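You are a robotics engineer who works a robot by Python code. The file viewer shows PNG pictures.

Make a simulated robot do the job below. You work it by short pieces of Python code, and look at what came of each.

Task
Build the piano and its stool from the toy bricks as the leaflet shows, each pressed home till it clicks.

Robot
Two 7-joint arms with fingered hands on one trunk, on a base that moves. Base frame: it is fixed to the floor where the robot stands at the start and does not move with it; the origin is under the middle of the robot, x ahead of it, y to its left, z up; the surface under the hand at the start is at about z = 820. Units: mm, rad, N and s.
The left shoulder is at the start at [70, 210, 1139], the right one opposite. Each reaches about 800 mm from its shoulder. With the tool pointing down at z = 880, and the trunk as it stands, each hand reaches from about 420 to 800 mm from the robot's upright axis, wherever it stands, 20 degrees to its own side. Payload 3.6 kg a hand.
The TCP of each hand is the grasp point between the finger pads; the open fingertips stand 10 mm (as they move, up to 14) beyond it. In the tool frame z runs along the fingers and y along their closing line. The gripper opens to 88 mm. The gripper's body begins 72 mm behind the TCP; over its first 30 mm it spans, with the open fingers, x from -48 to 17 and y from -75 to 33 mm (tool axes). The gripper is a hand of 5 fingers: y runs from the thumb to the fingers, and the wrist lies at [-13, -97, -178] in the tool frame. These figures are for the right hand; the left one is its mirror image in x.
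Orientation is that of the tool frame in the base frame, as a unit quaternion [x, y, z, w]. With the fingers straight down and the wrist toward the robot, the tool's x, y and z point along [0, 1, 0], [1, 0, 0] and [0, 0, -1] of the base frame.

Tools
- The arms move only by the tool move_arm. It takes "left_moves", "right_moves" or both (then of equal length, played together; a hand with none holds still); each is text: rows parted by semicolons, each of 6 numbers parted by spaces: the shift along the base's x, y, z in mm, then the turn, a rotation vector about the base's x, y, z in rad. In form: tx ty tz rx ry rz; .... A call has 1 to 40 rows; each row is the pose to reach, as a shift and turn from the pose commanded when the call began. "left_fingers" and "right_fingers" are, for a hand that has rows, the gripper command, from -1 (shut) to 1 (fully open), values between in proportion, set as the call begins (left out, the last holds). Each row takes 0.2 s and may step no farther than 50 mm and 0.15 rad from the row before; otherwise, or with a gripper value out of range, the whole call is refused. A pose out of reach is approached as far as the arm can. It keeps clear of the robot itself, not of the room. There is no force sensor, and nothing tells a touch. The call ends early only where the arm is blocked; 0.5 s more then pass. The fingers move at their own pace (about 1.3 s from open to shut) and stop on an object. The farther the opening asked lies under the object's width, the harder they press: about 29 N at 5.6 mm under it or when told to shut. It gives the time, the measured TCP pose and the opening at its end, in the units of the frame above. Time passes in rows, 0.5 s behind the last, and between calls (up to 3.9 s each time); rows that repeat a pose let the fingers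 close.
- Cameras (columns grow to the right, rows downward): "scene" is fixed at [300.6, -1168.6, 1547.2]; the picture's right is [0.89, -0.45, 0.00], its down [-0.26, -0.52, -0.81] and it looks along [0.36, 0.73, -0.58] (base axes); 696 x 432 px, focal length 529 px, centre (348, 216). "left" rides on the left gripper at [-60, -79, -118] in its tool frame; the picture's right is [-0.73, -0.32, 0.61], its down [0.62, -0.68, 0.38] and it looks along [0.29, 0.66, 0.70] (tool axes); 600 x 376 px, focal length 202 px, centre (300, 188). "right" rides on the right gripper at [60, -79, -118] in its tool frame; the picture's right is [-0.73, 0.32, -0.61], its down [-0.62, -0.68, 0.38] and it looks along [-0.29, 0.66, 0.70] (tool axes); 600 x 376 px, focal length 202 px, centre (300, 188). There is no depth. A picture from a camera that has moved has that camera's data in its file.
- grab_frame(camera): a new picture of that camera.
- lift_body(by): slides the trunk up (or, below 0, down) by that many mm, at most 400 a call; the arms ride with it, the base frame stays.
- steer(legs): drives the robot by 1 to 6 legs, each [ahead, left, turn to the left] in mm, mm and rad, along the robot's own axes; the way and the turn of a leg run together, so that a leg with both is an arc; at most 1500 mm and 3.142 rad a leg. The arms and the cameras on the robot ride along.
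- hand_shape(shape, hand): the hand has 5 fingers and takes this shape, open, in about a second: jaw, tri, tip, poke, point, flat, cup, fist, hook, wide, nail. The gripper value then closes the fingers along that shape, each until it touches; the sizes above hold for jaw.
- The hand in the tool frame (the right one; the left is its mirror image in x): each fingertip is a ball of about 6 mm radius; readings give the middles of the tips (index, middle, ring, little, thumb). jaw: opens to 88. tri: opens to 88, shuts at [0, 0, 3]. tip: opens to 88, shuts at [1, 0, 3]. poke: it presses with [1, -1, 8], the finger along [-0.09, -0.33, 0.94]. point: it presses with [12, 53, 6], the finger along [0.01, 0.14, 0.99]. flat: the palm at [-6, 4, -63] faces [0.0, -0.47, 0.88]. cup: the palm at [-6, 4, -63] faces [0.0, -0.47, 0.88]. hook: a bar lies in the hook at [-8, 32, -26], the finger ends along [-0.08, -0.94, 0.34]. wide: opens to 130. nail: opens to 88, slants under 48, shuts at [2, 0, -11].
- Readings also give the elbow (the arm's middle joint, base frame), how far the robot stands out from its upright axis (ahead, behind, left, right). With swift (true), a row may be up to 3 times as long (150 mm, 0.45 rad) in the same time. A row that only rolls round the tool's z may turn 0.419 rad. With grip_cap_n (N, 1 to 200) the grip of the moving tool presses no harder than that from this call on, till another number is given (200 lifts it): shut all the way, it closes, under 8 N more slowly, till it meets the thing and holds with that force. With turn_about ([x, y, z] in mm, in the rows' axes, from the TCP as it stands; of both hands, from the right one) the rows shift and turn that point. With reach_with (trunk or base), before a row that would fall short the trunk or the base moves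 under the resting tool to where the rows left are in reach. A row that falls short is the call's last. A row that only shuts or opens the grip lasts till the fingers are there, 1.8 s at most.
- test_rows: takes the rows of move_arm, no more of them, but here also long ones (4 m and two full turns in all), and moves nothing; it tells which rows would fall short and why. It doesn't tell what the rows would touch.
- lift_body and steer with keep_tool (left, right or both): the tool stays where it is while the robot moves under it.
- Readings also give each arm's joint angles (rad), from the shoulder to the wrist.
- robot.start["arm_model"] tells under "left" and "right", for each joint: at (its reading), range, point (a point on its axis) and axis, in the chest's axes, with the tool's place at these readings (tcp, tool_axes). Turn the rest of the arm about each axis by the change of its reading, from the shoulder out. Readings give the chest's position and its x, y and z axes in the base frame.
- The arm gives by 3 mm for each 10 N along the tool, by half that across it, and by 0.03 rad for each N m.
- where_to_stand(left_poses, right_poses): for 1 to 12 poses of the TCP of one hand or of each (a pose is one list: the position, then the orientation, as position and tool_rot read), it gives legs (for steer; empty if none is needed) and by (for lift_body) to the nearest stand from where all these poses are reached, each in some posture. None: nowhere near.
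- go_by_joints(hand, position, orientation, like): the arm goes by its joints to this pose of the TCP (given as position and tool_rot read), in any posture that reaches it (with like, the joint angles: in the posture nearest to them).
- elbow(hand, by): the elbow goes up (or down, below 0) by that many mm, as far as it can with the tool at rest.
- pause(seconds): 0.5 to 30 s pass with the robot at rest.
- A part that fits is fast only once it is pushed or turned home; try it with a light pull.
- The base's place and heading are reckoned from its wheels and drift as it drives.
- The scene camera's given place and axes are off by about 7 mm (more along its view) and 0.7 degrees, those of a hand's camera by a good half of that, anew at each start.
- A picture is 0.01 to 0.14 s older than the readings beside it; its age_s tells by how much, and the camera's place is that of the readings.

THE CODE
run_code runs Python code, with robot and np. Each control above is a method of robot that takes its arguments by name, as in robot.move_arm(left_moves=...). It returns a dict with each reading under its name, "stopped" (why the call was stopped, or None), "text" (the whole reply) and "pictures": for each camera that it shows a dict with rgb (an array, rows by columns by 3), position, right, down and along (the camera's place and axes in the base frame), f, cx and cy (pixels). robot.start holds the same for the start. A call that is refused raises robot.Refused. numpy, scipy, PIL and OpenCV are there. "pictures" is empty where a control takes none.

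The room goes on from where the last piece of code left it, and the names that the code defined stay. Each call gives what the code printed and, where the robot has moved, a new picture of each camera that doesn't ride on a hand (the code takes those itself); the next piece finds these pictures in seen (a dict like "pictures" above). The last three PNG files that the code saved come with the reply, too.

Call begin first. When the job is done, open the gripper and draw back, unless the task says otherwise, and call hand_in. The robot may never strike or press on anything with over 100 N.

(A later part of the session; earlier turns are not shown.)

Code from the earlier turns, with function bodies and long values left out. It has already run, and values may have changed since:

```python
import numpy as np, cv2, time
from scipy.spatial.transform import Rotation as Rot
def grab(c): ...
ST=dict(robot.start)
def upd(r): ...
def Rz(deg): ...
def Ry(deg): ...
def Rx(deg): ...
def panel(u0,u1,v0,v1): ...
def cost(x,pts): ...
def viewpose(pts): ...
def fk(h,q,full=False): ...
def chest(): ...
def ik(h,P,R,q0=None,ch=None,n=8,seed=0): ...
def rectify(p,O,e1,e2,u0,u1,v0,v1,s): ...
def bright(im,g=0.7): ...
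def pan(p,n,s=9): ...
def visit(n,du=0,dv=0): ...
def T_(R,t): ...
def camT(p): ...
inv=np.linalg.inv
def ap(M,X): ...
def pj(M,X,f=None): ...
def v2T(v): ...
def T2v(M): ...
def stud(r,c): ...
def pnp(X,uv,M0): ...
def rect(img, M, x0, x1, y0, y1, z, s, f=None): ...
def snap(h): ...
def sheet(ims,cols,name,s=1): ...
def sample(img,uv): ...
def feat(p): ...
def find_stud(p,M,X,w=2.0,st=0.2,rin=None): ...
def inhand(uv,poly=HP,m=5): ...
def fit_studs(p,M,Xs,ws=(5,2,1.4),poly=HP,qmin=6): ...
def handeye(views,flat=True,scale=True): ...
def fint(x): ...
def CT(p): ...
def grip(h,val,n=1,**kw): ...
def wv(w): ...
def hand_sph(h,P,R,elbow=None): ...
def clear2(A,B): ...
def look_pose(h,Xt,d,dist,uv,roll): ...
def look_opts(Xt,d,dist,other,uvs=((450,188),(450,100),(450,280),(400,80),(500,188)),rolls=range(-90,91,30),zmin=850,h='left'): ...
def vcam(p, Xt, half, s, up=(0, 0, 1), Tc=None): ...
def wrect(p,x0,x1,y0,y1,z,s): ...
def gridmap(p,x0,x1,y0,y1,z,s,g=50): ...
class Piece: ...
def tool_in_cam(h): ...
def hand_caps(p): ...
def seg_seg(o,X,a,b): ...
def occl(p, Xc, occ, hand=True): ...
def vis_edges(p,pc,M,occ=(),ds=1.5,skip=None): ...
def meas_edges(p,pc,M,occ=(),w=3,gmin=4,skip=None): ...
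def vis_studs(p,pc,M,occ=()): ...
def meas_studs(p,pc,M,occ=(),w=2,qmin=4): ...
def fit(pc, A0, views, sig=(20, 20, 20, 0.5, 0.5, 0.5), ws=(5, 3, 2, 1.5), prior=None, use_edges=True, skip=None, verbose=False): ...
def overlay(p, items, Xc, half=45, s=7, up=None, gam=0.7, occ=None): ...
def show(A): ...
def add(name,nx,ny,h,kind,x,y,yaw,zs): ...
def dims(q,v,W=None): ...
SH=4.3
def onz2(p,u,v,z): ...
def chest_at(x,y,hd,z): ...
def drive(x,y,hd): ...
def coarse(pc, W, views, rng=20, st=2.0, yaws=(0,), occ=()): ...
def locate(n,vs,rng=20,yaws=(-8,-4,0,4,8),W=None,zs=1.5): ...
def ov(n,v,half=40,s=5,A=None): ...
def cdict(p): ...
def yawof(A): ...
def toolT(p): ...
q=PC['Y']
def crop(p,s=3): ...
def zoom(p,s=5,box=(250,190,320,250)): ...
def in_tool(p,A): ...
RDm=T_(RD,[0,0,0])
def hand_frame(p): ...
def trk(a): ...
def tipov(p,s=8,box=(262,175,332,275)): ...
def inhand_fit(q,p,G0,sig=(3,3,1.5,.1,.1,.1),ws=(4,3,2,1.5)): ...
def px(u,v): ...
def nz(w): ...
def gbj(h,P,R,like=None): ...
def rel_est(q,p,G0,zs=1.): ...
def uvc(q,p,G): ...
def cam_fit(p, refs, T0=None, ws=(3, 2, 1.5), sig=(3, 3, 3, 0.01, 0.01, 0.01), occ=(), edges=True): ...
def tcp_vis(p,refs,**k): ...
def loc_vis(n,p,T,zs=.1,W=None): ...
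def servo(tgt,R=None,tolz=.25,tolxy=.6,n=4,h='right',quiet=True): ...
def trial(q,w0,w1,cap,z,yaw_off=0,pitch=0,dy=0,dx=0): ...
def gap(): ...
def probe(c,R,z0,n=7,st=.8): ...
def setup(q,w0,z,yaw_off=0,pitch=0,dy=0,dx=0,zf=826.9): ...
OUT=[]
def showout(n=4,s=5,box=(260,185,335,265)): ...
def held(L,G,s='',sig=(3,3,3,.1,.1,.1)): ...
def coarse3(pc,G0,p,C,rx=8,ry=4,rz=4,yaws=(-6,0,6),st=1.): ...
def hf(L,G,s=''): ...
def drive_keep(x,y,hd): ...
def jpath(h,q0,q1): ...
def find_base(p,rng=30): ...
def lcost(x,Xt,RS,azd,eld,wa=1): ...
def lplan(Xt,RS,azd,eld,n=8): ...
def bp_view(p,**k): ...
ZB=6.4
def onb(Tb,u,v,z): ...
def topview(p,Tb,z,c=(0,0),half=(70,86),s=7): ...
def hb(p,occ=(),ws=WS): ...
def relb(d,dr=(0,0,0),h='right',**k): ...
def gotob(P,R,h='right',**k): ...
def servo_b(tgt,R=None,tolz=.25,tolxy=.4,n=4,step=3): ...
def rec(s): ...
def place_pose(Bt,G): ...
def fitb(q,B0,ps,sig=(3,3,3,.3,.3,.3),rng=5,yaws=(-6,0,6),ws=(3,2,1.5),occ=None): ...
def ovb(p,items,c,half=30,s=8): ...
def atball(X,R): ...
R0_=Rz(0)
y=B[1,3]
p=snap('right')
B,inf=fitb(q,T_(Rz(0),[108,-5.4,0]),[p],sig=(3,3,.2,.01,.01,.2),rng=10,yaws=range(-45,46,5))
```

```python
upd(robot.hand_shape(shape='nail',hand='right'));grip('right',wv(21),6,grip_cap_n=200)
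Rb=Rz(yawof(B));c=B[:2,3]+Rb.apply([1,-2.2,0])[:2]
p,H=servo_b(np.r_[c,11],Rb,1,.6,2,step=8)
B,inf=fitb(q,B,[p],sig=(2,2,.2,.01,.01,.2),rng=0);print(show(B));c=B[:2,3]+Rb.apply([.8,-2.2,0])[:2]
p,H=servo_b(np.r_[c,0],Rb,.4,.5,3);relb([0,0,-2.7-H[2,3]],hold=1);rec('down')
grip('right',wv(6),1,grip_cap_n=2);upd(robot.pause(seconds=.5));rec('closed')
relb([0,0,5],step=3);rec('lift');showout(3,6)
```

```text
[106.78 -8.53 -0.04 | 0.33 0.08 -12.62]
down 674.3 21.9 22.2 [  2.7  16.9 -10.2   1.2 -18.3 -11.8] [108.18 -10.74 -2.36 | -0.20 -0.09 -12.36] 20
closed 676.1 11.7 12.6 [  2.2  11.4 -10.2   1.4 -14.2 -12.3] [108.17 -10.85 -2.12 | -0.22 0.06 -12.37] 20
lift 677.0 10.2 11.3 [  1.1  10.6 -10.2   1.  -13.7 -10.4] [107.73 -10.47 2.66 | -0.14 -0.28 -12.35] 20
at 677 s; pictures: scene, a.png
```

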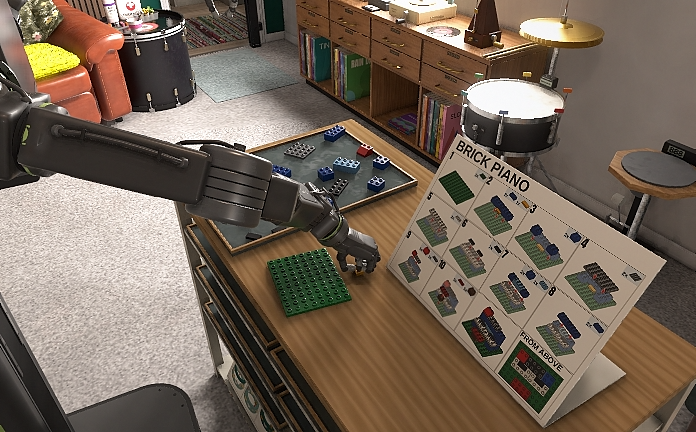

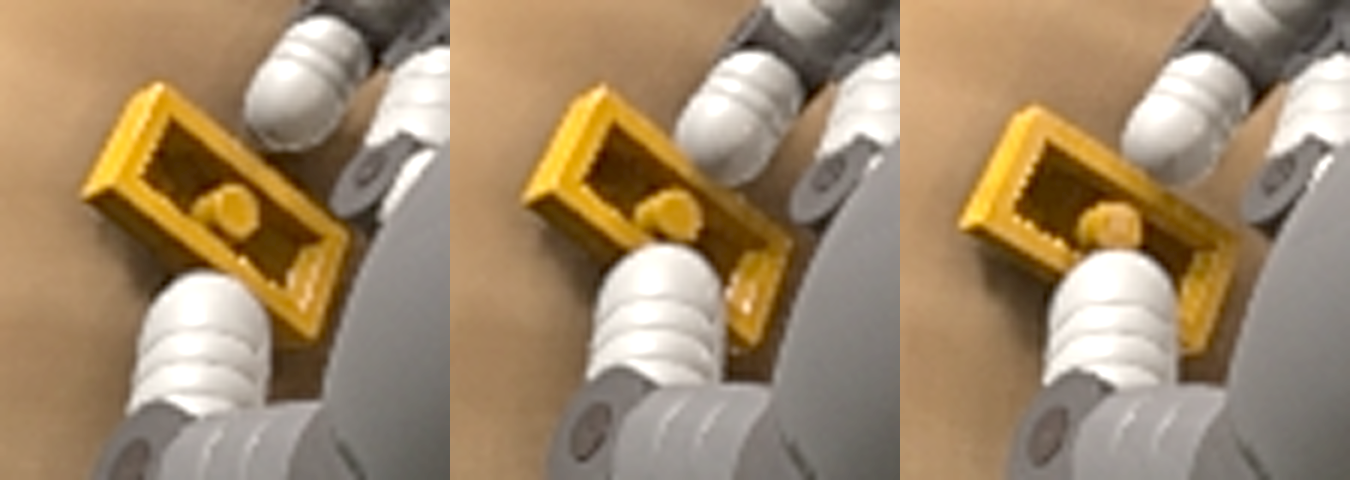

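```python
def hfit(q,G,p,rng=3,yaws=(-5,0,5),sig=(3,3,1,.3,.3,.3)):
    C=inv(CT(p))@hand_frame(p)
    if rng:G,sc=coarse(q,G,[(p,C)],rng,.5,yaws)
    return fit(q,G,[(p,C,[])],sig=sig,ws=(3,2,1.5))
for i in range(2):
    p=snap('right');res=[hfit(q,T_(Rx(rx)*Ry(ry),[-2,3,1.5]),p) for rx in(0,-10) for ry in(0,-10)];G,inf=min(res,key=lambda a:a[1]['cost']/a[1]['ne']);print(ST['clock'],gap(),show(G),inf['inl'],ap(G,q.V)[:,2].min())
    OUT.append(ov('Y',p,25,10,hand_frame(p)@G))
    if i==0:upd(robot.pause(seconds=1))
sheet(OUT,2,'a.png');OUT.clear()
```

```text
677.0 11.3 [-3.07 1.99 0.45 | -1.84 -11.41 5.08] 1.0 -1.6132876828595708
678.0 11.3 [-3.02 2.02 0.50 | -1.05 -10.82 5.29] 1.0 -1.2661227024086705
at 678 s; pictures: scene, a.png
```

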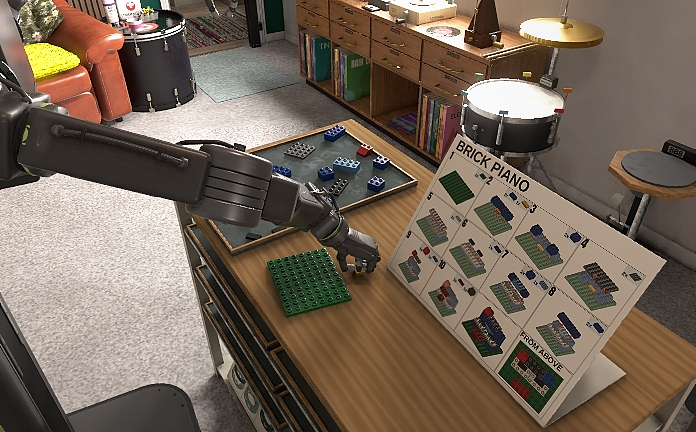

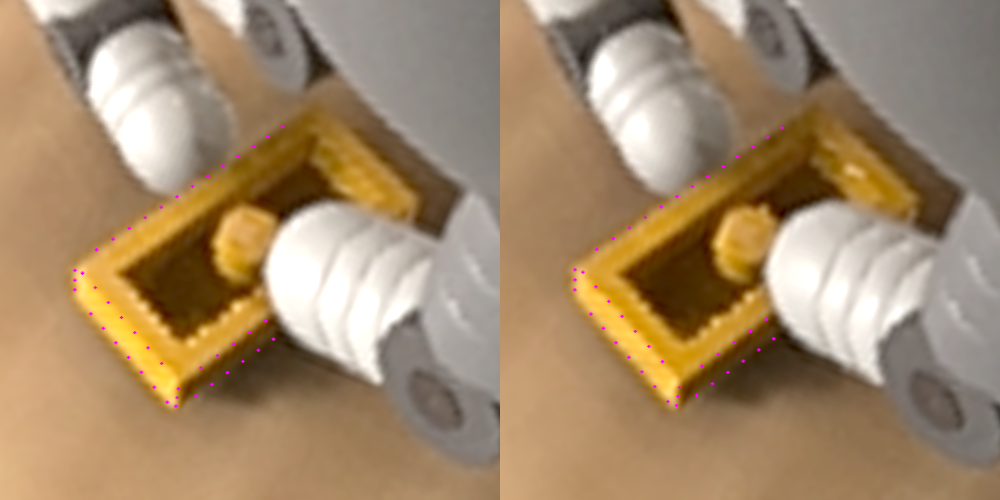

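```python
grip('right',wv(2),1,grip_cap_n=2.6);upd(robot.pause(seconds=.5));rec('2.6')
grip('right',-1,1,grip_cap_n=3.2);upd(robot.pause(seconds=.5));rec('3.2');showout(2,7)
```

```text
2.6 679.0 10.0 11.4 [  3.    9.9  -9.4   1.  -14.5 -11.2] [107.72 -10.67 2.51 | -0.14 -0.19 -12.39] 20
3.2 679.9 10.0 11.4 [  3.    9.9  -9.4   1.  -14.5 -11.2] [107.72 -10.68 2.49 | -0.15 -0.18 -12.39] 20
at 680 s; pictures: scene, a.png
```

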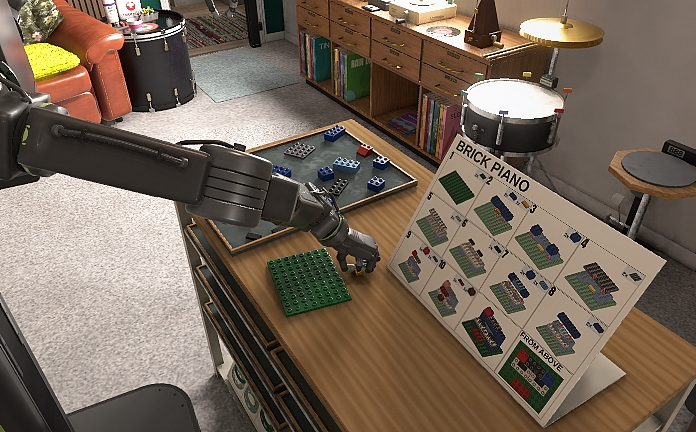

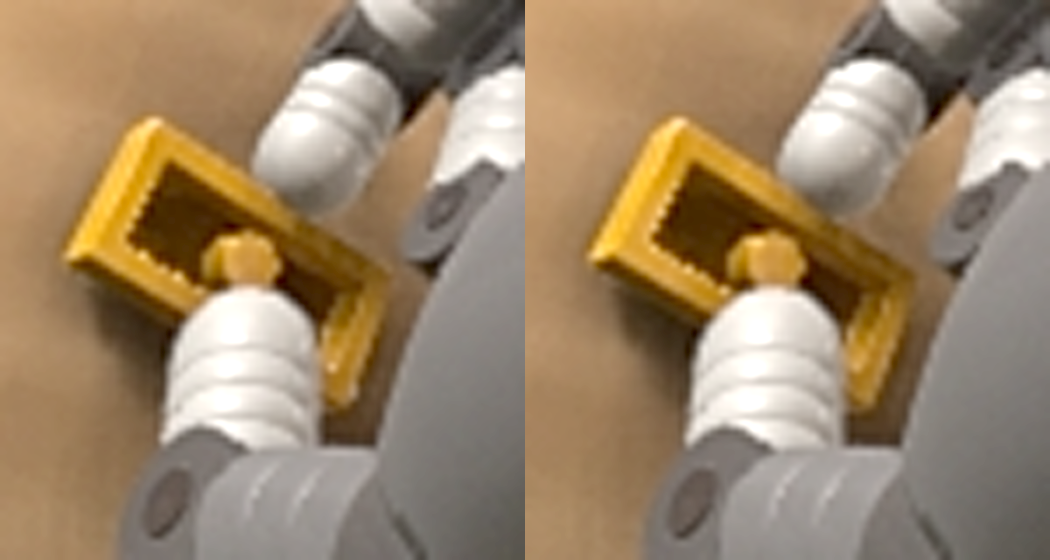

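```python
p=snap('right');G,inf=hfit(q,G,p,0);print(show(G))
Bt=T_(Rz(0),[58.6,0,ZB+SH]);P,Rh=place_pose(Bt,G);print(P,Rh.as_euler('xyz',degrees=True))
relb([0,0,17],step=4)
gotob(P+[0,0,7],Rh,step=6,astep=.04,hold=1);p=snap('right');H=hb(p);G,inf=hfit(q,G,p,0);print(show(G),inf['inl'],show(H@G))
P,Rh=place_pose(Bt,G);servo_b(P+[0,0,2.5],Rh,.5,.4,3);p,H=servo_b(P+[0,0,.3],Rh,.3,.5,2);G,inf=hfit(q,G,p,0);print(show(H@G));rec('at edge')
grip('right',wv(28),2,grip_cap_n=200);rec('open')
relb([0,0,18],step=5);a=rec('up');B,inf=fitb(q,Bt,[a],sig=(3,3,1,.1,.2,.2));print(show(B));showout(3,6)
```

```text
[-2.67 2.54 -0.20 | -0.66 -11.19 5.01]
[61.025 -2.764 10.39 ] [-0.32  11.206 -4.974]
[-2.18 2.44 -0.24 | -2.38 -8.68 2.06] 1.0 [61.35 0.24 17.02 | -2.22 2.31 -2.62]
[58.95 -0.24 10.79 | -0.80 0.18 0.33]
at edge 685.7 10.3 11.4 [  3.    9.9  -9.4   2.5 -14.5 -11.1] [60.86 -2.67 10.95 | 1.78 8.47 -1.83] 47
open 687.0 27.6 27.5 [  2.3  19.8  -9.9   0.3 -20.7 -11.2] [60.72 -2.74 10.59 | 1.77 8.57 -1.85] 45
up 688.3 27.6 27.5 [  2.3  19.8  -9.9   0.3 -20.7 -11.2] [60.54 -2.87 27.72 | 1.77 8.57 -1.86] 47
[58.15 -0.48 10.07 | -9.03 0.72 -3.52]
at 688 s; pictures: scene, a.png
```

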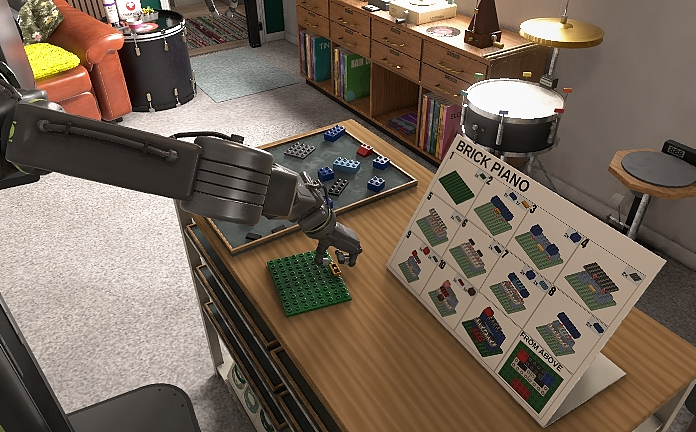

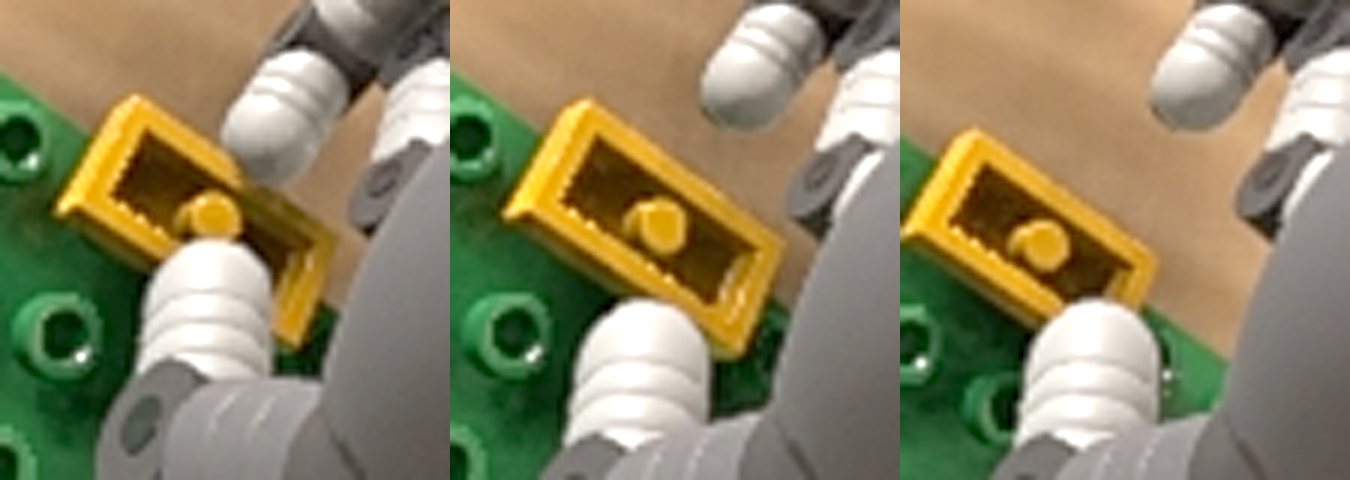

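```python
gotob([60,-15,45],Rz(0),step=10);upd(robot.hand_shape(shape='tip',hand='right'));grip('right',wv(20),6)
p=snap('right');hb(p);B,inf=fitb(q,Bt,[p],sig=(3,3,.2,.02,.02,.2));print(show(B),ST['right_fingertips'])
mid=np.array([-.3,.4,-4.]);Rp=Rz(yawof(B))*Ry(27)
def atmid(X,R): return np.array(X,float)-R.apply(mid)
c=B[:2,3]+[0.9,0]
gotob(atmid(np.r_[c,34],Rp),Rp,step=8);servo_b(atmid(np.r_[c,27],Rp),Rp,.5,.4,3);servo_b(atmid(np.r_[c,19],Rp),Rp,.5,.4,2);servo_b(atmid(np.r_[c,15.8],Rp),Rp,.3,.4,2);rec('start')
grip('right',wv(14),1,grip_cap_n=1.5);rec('touch')
showout(2,7,(255,185,330,260))
```

```text
[58.06 0.00 10.69 | -1.88 0.33 -1.22] [[-0.4, 16.1, 3.7], [-7.3, -3.7, -38.4], [-20.9, -6.8, -47.1], [-30.8, -6.6, -52.1], [0.1, -17.3, 3.7]]
start 699.2 18.6 20.4 [ -0.4  16.1   3.7   0.1 -17.3   3.7] [60.16 -0.46 19.07 | -0.00 26.63 -1.04] 62
touch 700.3 11.1 15.2 [  0.2  13.6   3.5  -0.3 -14.6   2.5] [60.23 -0.65 19.14 | -0.01 26.64 -1.04] 64
at 700 s; pictures: scene, a.png
```

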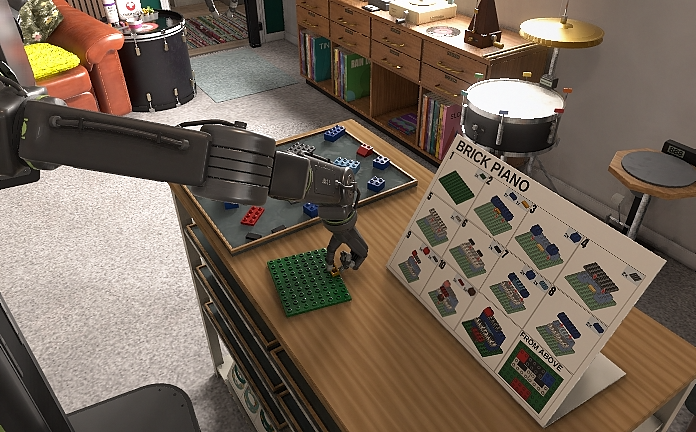

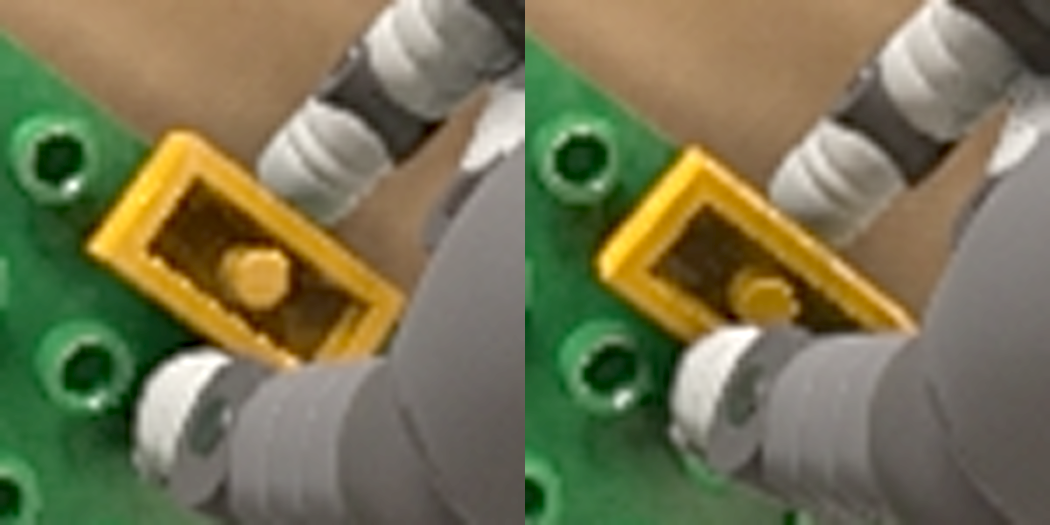

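```python
a=rec('now')
print(mid, Rp.as_rotvec())
sheet([bright(zoom(a,8,(250,175,345,275)))],1,'a.png')
from PIL import Image
Image.fromarray(cv2.resize(a['rgb'],None,fx=2,fy=2,interpolation=cv2.INTER_CUBIC)).save('b.png')
s=grab('scene');Image.fromarray(cv2.resize(s['rgb'],None,fx=2,fy=2,interpolation=cv2.INTER_CUBIC)).save('c.png');OUT.clear()
```

```text
now 700.3 11.1 15.2 [  0.2  13.6   3.5  -0.3 -14.6   2.5] [60.23 -0.65 19.14 | -0.01 26.63 -1.04] 64
[-0.3  0.4 -4. ] [ 0.005  0.471 -0.021]
at 700 s; pictures: a.png, b.png, c.png
```

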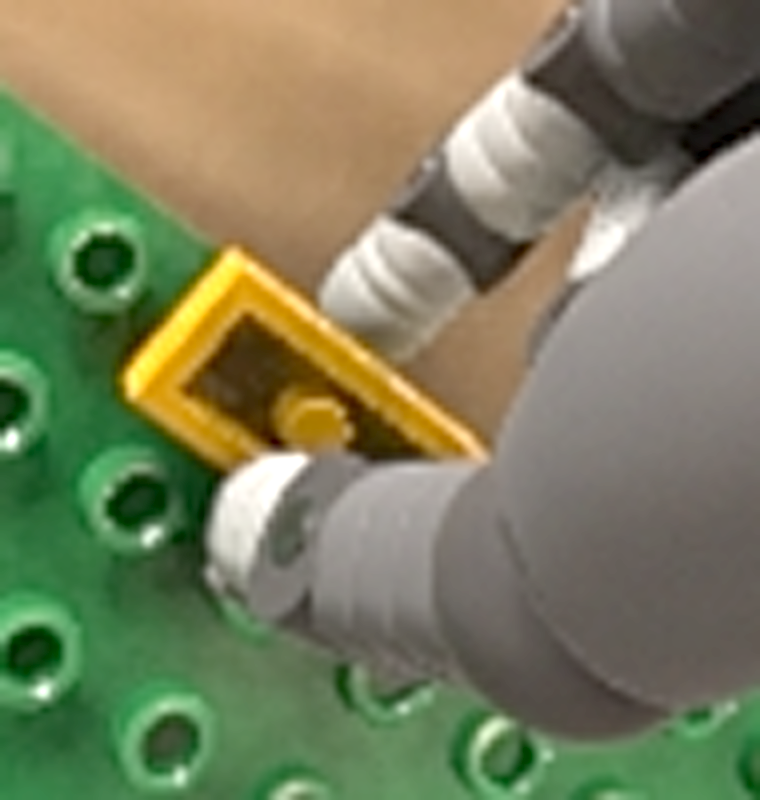

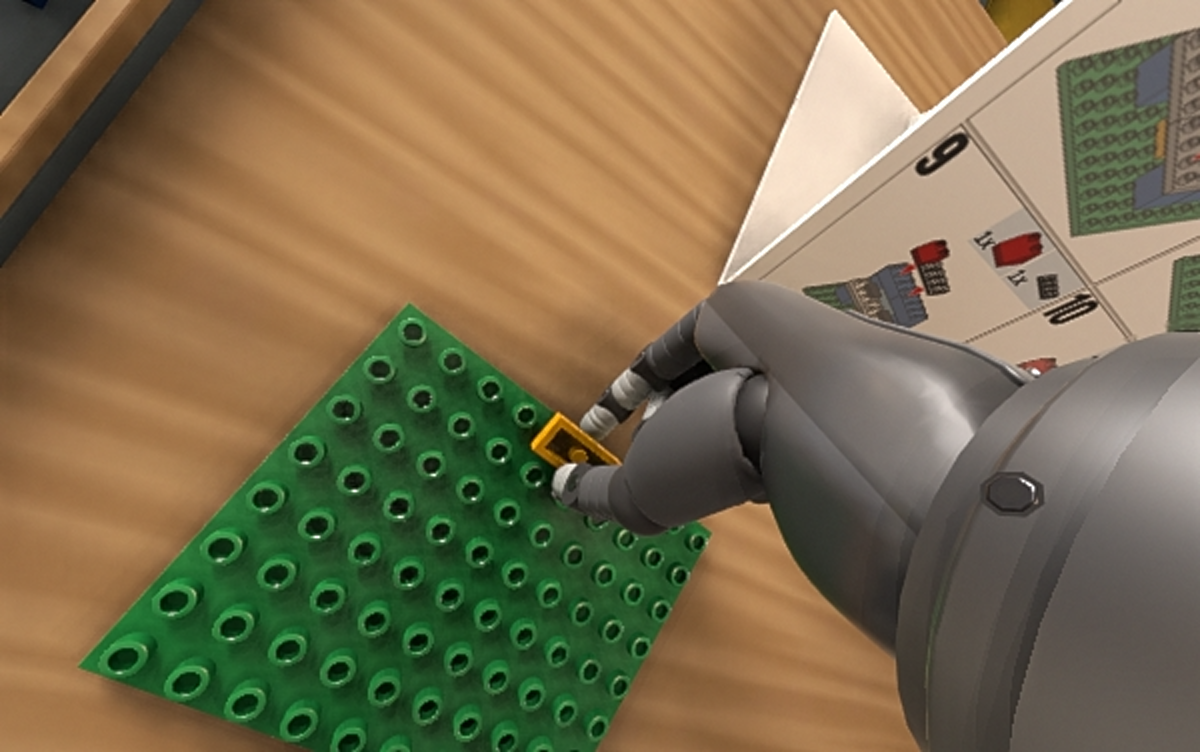

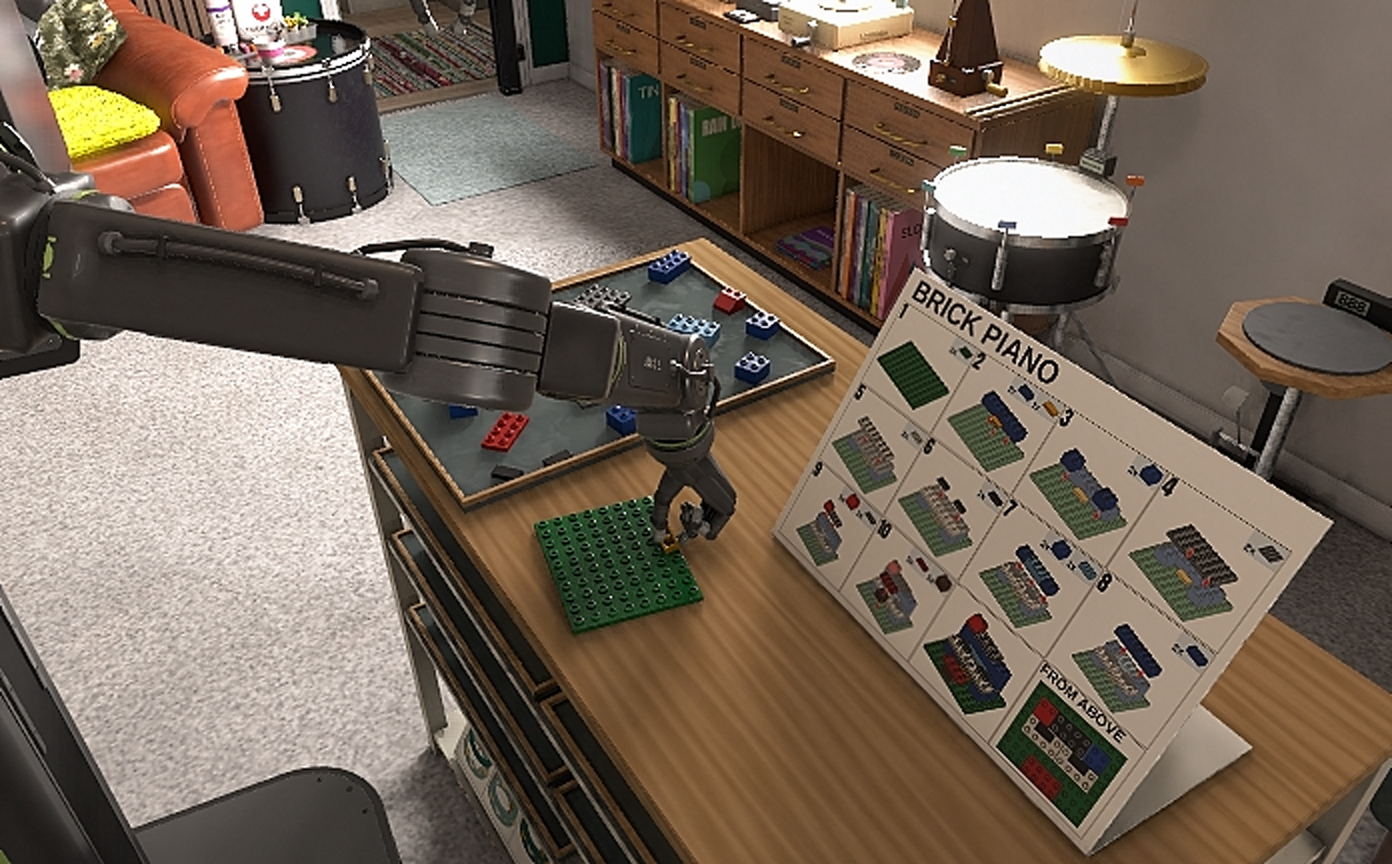

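```python
print(q.a,q.b,q.h,q.nx,q.ny)
ims=[]
for tilt in (0,15,30):
    B0=T_(Ry(-tilt)*Rz(90)*Rx(180),[57,0,17.1+tilt*0.05])
    B,inf=fitb(q,B0,[a],sig=(3,3,2,.3,.3,.3),rng=3)
    n=B[:3,2]
    print(tilt,show(B),'n',n.round(2),inf['ne'],inf['inl'],round(inf['cost'],1))
    ims.append(ovb(a,[(q,B,(255,0,255))],B[:3,3],28,9))
sheet(ims,3,'a.png')
H=a['Hb']
def balls(p):
    H=p['Hb'];t=p['tips'];return ap(H@RDm,t[0]),ap(H@RDm,t[4])
print(balls(a))
```

```text
7.9 15.9 6.4 1 2
0 [57.40 -3.56 17.11 | -176.31 20.30 101.89] n [ 0.01 -0.35 -0.94] 30 0.83 8.3
15 [60.10 -3.22 17.88 | 153.12 3.31 100.31] n [ 0.45  0.03 -0.89] 50 0.84 16.5
30 [59.47 2.78 17.53 | 150.48 9.91 70.27] n [ 0.41 -0.31 -0.86] 47 0.68 21.2
(array([70.816, -0.642,  9.919]), array([46.052, -0.69 , 23.454]))
at 700 s; pictures: a.png
```

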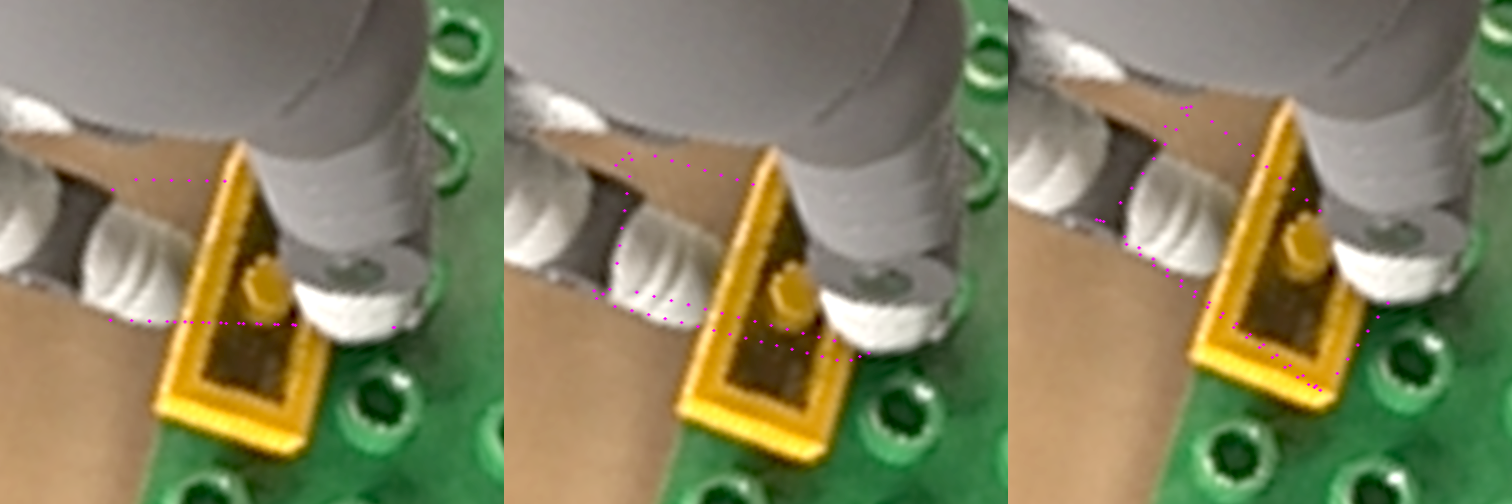

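```python
ims=[]
for tilt in (0,15,30):
    B0=T_(Ry(-tilt)*Rx(180),[57,0,17.1+tilt*0.05])
    B,inf=fitb(q,B0,[a],sig=(3,3,2,.1,.3,.3),rng=3)
    n=B[:3,2]
    print(tilt,show(B),'n',n.round(2),inf['ne'],inf['inl'],round(inf['cost'],1))
    ims.append(ovb(a,[(q,B,(255,0,255))],B[:3,3],28,9))
sheet(ims,3,'a.png')
```

```text
0 [54.64 0.42 19.84 | -177.00 -9.10 -0.95] n [ 0.16  0.05 -0.99] 69 1.0 3.7
15 [54.60 0.49 20.12 | -177.09 -9.17 -1.00] n [ 0.16  0.05 -0.99] 68 1.0 3.0
30 [54.18 -0.56 16.26 | -176.85 -19.13 -1.83] n [ 0.33  0.04 -0.94] 69 0.97 5.0
at 700 s; pictures: a.png
```

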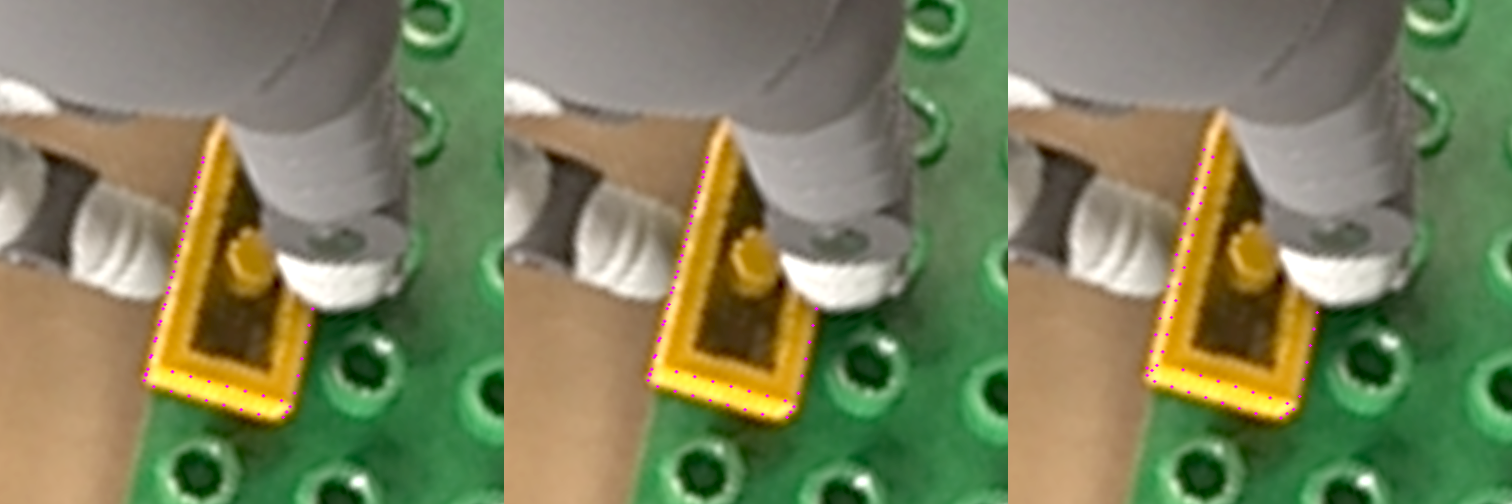

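```python
def toballs(th,ix,y,H,**k):
    th=np.array(th,float);ix=np.array(ix,float);d=ix-th;pit=np.degrees(np.arctan2(-d[1],d[0]))
    R=Rz(-1)*Ry(pit-2.1);m=(th+ix)/2
    P=atmid([m[0],y,m[1]],R)
    relb(P-H[:3,3],(R*Rot.from_matrix(H[:3,:3]).inv()).as_rotvec(),step=1.5,astep=.03,hold=1,**k)
    return np.linalg.norm(d)-13
print(toballs((45.5,23.8),(71.5,12.8),-0.3,a['Hb']))
a=rec('raise');print(balls(a))
grip('right',wv(10),3,grip_cap_n=1.5);a=rec('w10');print(balls(a))
showout(2,7,(255,180,340,270))
```

```text
15.231188426986208
raise 701.6 13.4 14.8 [ -0.6  13.2   3.   -0.3 -14.6   2.5] [60.42 -0.09 21.63 | 0.09 21.11 -1.02] 61
(array([71.637, -0.884, 14.076]), array([45.892, -0.125, 24.553]))
w10 702.7 8.7 5.7 [ 1.   9.7  2.9  0.4 -9.   1.4] [60.36 0.17 21.81 | 0.11 21.10 -0.97] 63
(array([68.385,  1.037, 15.614]), array([51.471,  0.722, 23.745]))
at 703 s; pictures: scene, a.png
```

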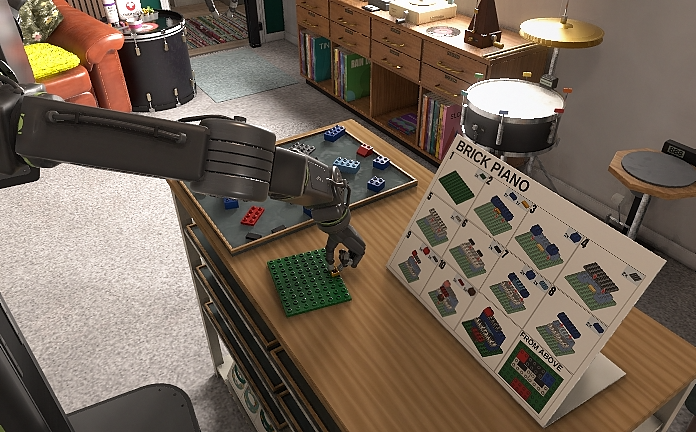

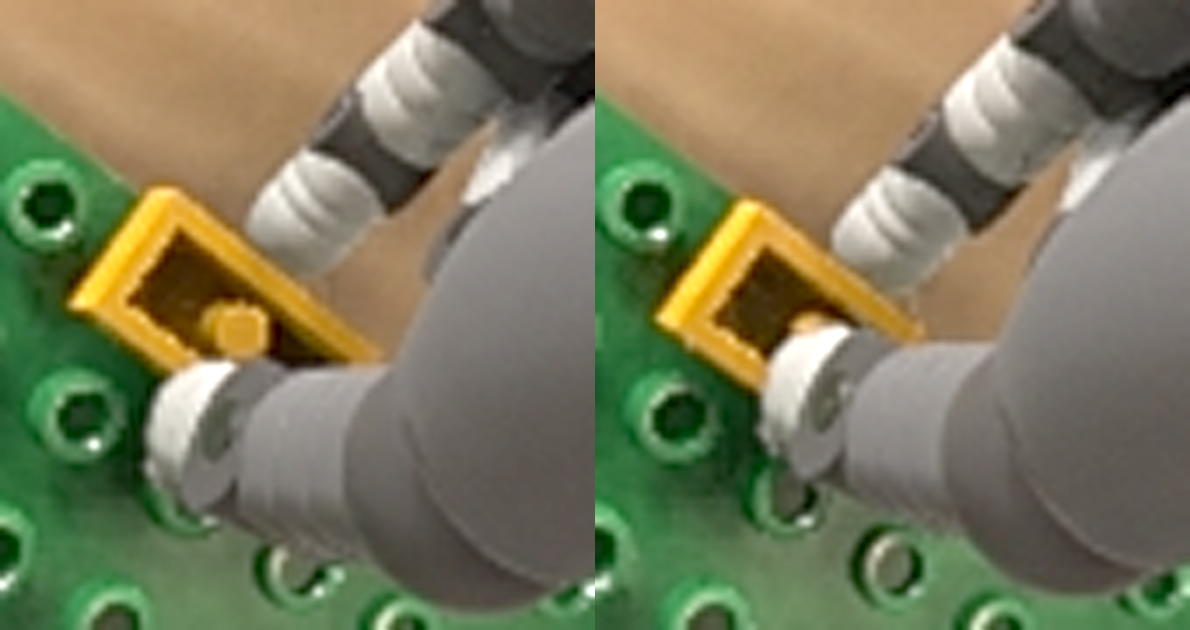

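```python
def fitY(a,Bs,sig=(3,3,2,.1,.3,.3),rng=3):
    ims=[];out=[]
    for B0 in Bs:
        B,inf=fitb(q,B0,[a],sig=sig,rng=rng)
        print(show(B),'n',B[:3,2].round(2),inf['ne'],inf['inl'],round(inf['cost'],1));out.append(B)
        ims.append(ovb(a,[(q,B,(255,0,255))],B[:3,3],28,9))
    sheet(ims,3,'a.png');return out
o=fitY(a,[T_(Ry(-t)*Rx(180),[55,0,17.1+t*.05]) for t in (0,15,30)])
```

```text
[54.04 -0.12 17.02 | -177.59 -6.34 -0.10] n [ 0.11  0.04 -0.99] 55 0.96 2.8
[53.99 -0.02 17.41 | -177.70 -6.50 -0.02] n [ 0.11  0.04 -0.99] 45 0.98 1.8
[53.68 1.58 18.88 | 165.52 -13.32 0.99] n [ 0.23 -0.25 -0.94] 55 0.98 6.5
at 703 s; pictures: a.png
```

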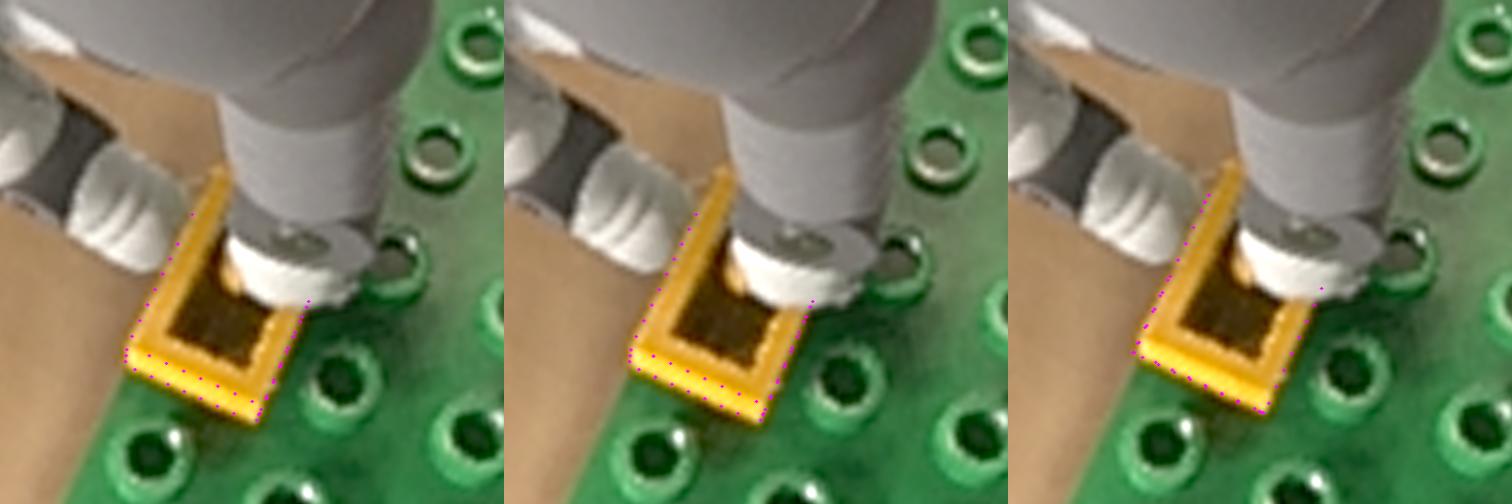

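```python
relb([0,0,1.0],step=1.5,hold=0)
grip('right',wv(19),3,grip_cap_n=1.5);a=rec('w19');print(balls(a))
def toballs2(th,pit,y,a,**k):
    # put the thumb ball at th (x,z), hand pitch pit
    H=a['Hb'];R=Rz(-1)*Ry(pit);t=RDm@np.r_[a['tips'][4],1];P=np.array([th[0],y,th[1]])-R.apply(t[:3])
    relb(P-H[:3,3],(R*Rot.from_matrix(H[:3,:3]).inv()).as_rotvec(),step=1.5,astep=.03,hold=1,**k)
toballs2((44.5,24),20,0,a);a=rec('t24');print(balls(a))
toballs2((44,21.5),15,0,a);a=rec('t21');print(balls(a))
showout(3,6,(255,180,340,270))
```

```text
w19 704.7 18.6 19.2 [  0.1  15.5   3.1  -0.2 -16.7   2.9] [60.61 -0.02 22.56 | 0.12 21.08 -0.98] 60
(array([73.954, -0.142, 14.089]), array([43.981,  0.068, 25.858]))
t24 705.5 18.6 19.2 [  0.1  15.5   3.1  -0.2 -16.7   2.9] [61.81 -0.45 21.80 | -0.31 20.15 -1.13] 59
(array([75.292, -0.63 , 13.553]), array([45.133, -0.333, 24.837]))
t21 706.9 18.6 19.2 [  0.1  15.5   3.1  -0.2 -16.7   2.9] [61.09 -0.09 20.21 | 0.19 14.58 -0.90] 54
(array([75.311, -0.203, 13.305]), array([44.197, -0.013, 21.605]))
at 707 s; pictures: scene, a.png
```

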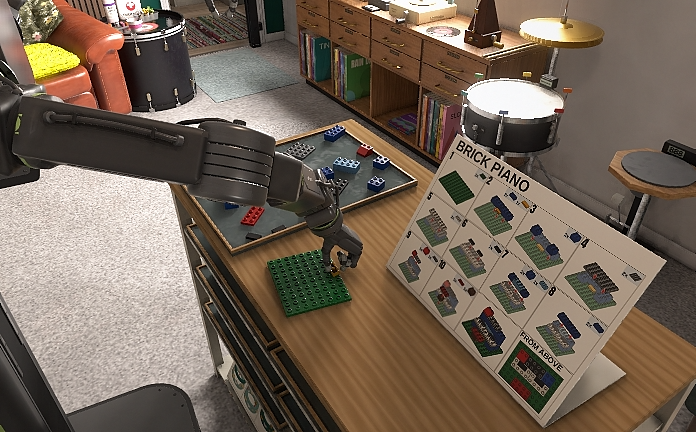

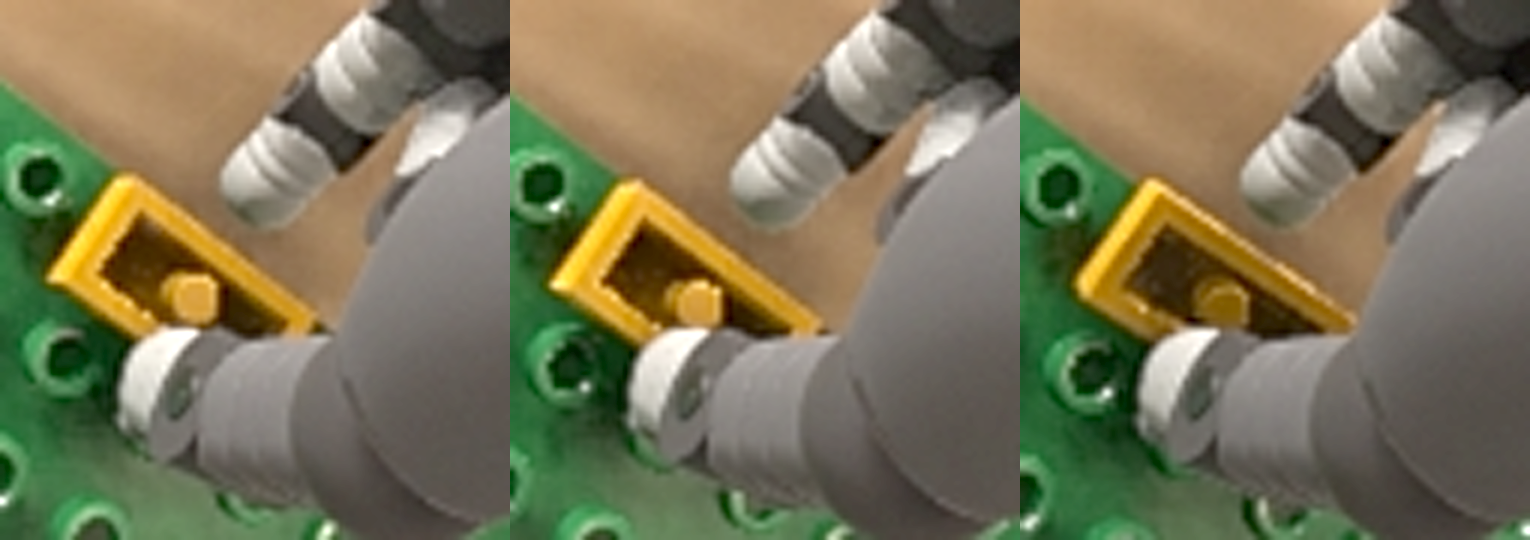

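```python
toballs2((43.7,19.3),11,0,a);a=rec('t19');print(balls(a));OUT.clear()
o=fitY(a,[T_(Ry(-t)*Rx(180),[54-t*.1,0,17.1-t*.0]) for t in (15,30,45)],sig=(2,2,1,.05,.3,.1))
```

```text
t19 708.1 18.7 19.2 [  0.1  15.5   3.1  -0.2 -16.7   2.9] [60.06 0.63 19.37 | -0.01 11.05 -0.90] 53
(array([74.681,  0.499, 13.358]), array([43.116,  0.697, 19.729]))
[52.51 -0.41 18.66 | -178.36 -13.67 0.40] n [ 0.24  0.03 -0.97] 52 0.77 16.6
[52.57 -0.51 18.29 | -177.36 -23.87 -0.07] n [ 0.4   0.05 -0.91] 65 0.88 11.4
[51.60 0.07 17.11 | 169.13 -38.43 3.24] n [ 0.62 -0.15 -0.77] 63 0.86 14.7
at 708 s; pictures: scene, a.png
```

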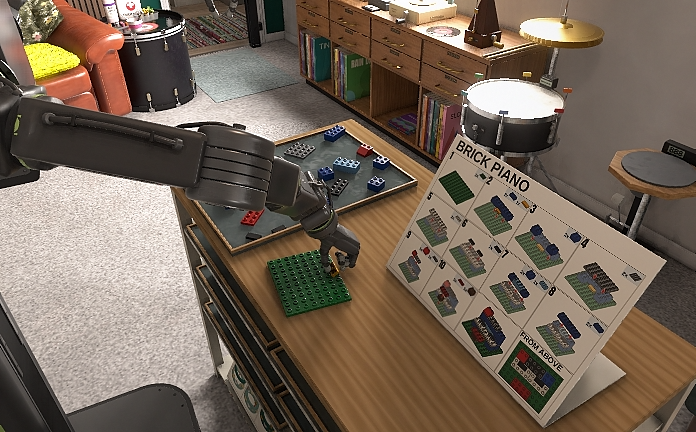

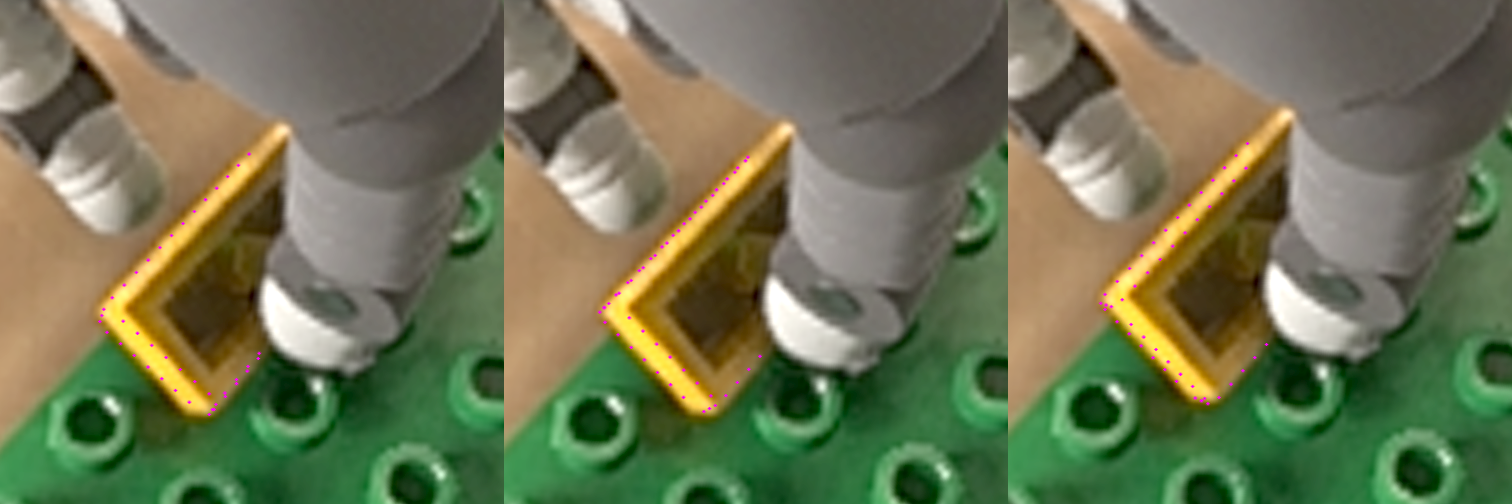

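```python
toballs2((41,19.7),7,0.3,a);a=rec('back');print(balls(a))
grip('right',wv(14.5),3,grip_cap_n=1.5);a=rec('w14.5');print(balls(a))
toballs2((40.5,19.8),5,0.3,a);a=rec('back');print(balls(a))
showout(3,6,(255,180,340,270))
```

```text
back 709.1 18.7 19.2 [  0.1  15.5   3.1  -0.2 -16.7   2.9] [57.87 0.30 20.74 | 0.28 7.28 -0.85] 51
(array([72.851,  0.196, 15.704]), array([40.935,  0.37 , 19.981]))
w14.5 710.0 14.6 13.7 [  0.   13.    2.    0.2 -13.7   3.2] [57.97 0.43 20.80 | 0.27 7.28 -0.84] 53
(array([70.606,  0.257, 17.164]), array([43.975,  0.852, 19.36 ]))
back 711.1 14.6 13.7 [  0.   13.    2.    0.2 -13.7   3.2] [54.56 -1.31 21.56 | -0.06 4.63 -1.37] 51
(array([67.356, -1.619, 18.512]), array([40.659, -0.783, 19.473]))
at 711 s; pictures: scene, a.png
```

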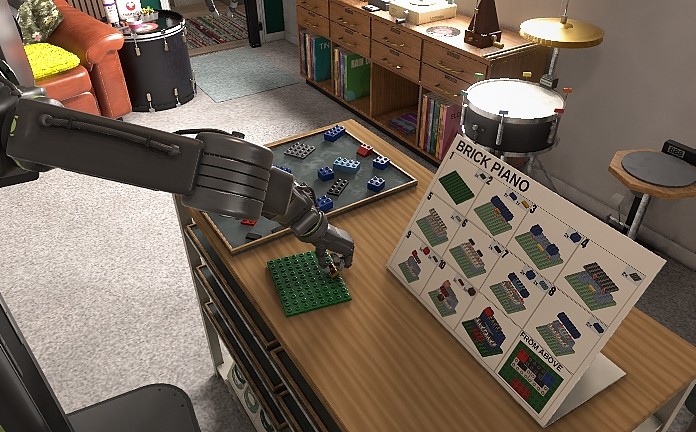

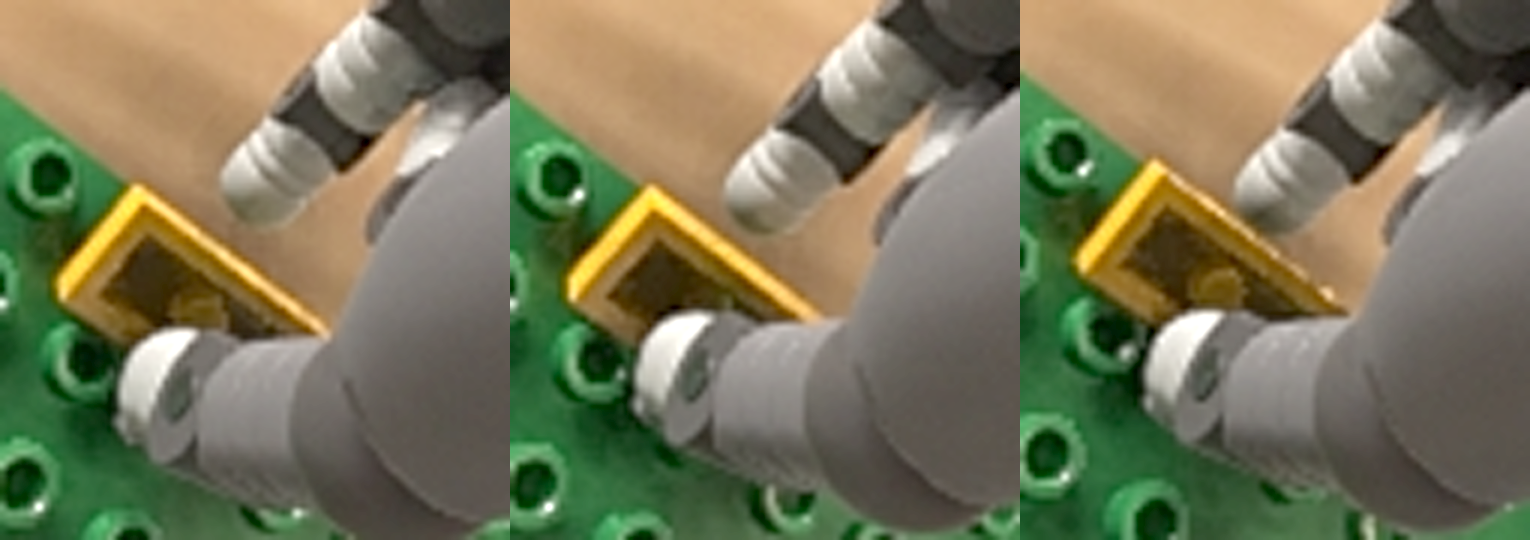

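```python
toballs2((41.2,20.2),12,0.3,a);a=rec('low');print(balls(a))
grip('right',wv(10),3,grip_cap_n=1.5);a=rec('w10');print(balls(a))
toballs2((41.5,20.2),9,0.3,a);a=rec('back');print(balls(a))
showout(3,6,(255,180,340,270))
```

```text
low 712.5 14.6 13.7 [  0.   13.    2.    0.2 -13.7   3.2] [54.54 0.60 19.52 | -0.05 12.04 -0.63] 54
(array([66.841,  0.467, 14.852]), array([40.481,  0.953, 19.246]))
w10 713.4 13.7 6.8 [ 1.  10.2  2.2 -0.4 -9.6  2.7] [54.52 0.85 19.58 | -0.01 12.02 -0.61] 56
(array([64.046,  1.747, 15.302]), array([44.561,  0.556, 18.935]))
back 714.5 13.7 6.8 [ 1.  10.2  2.2 -0.4 -9.6  2.7] [52.02 -0.31 21.41 | 0.03 9.31 -1.12] 56
(array([61.748,  0.502, 17.589]), array([42.104, -0.516, 20.298]))
at 715 s; pictures: scene, a.png
```

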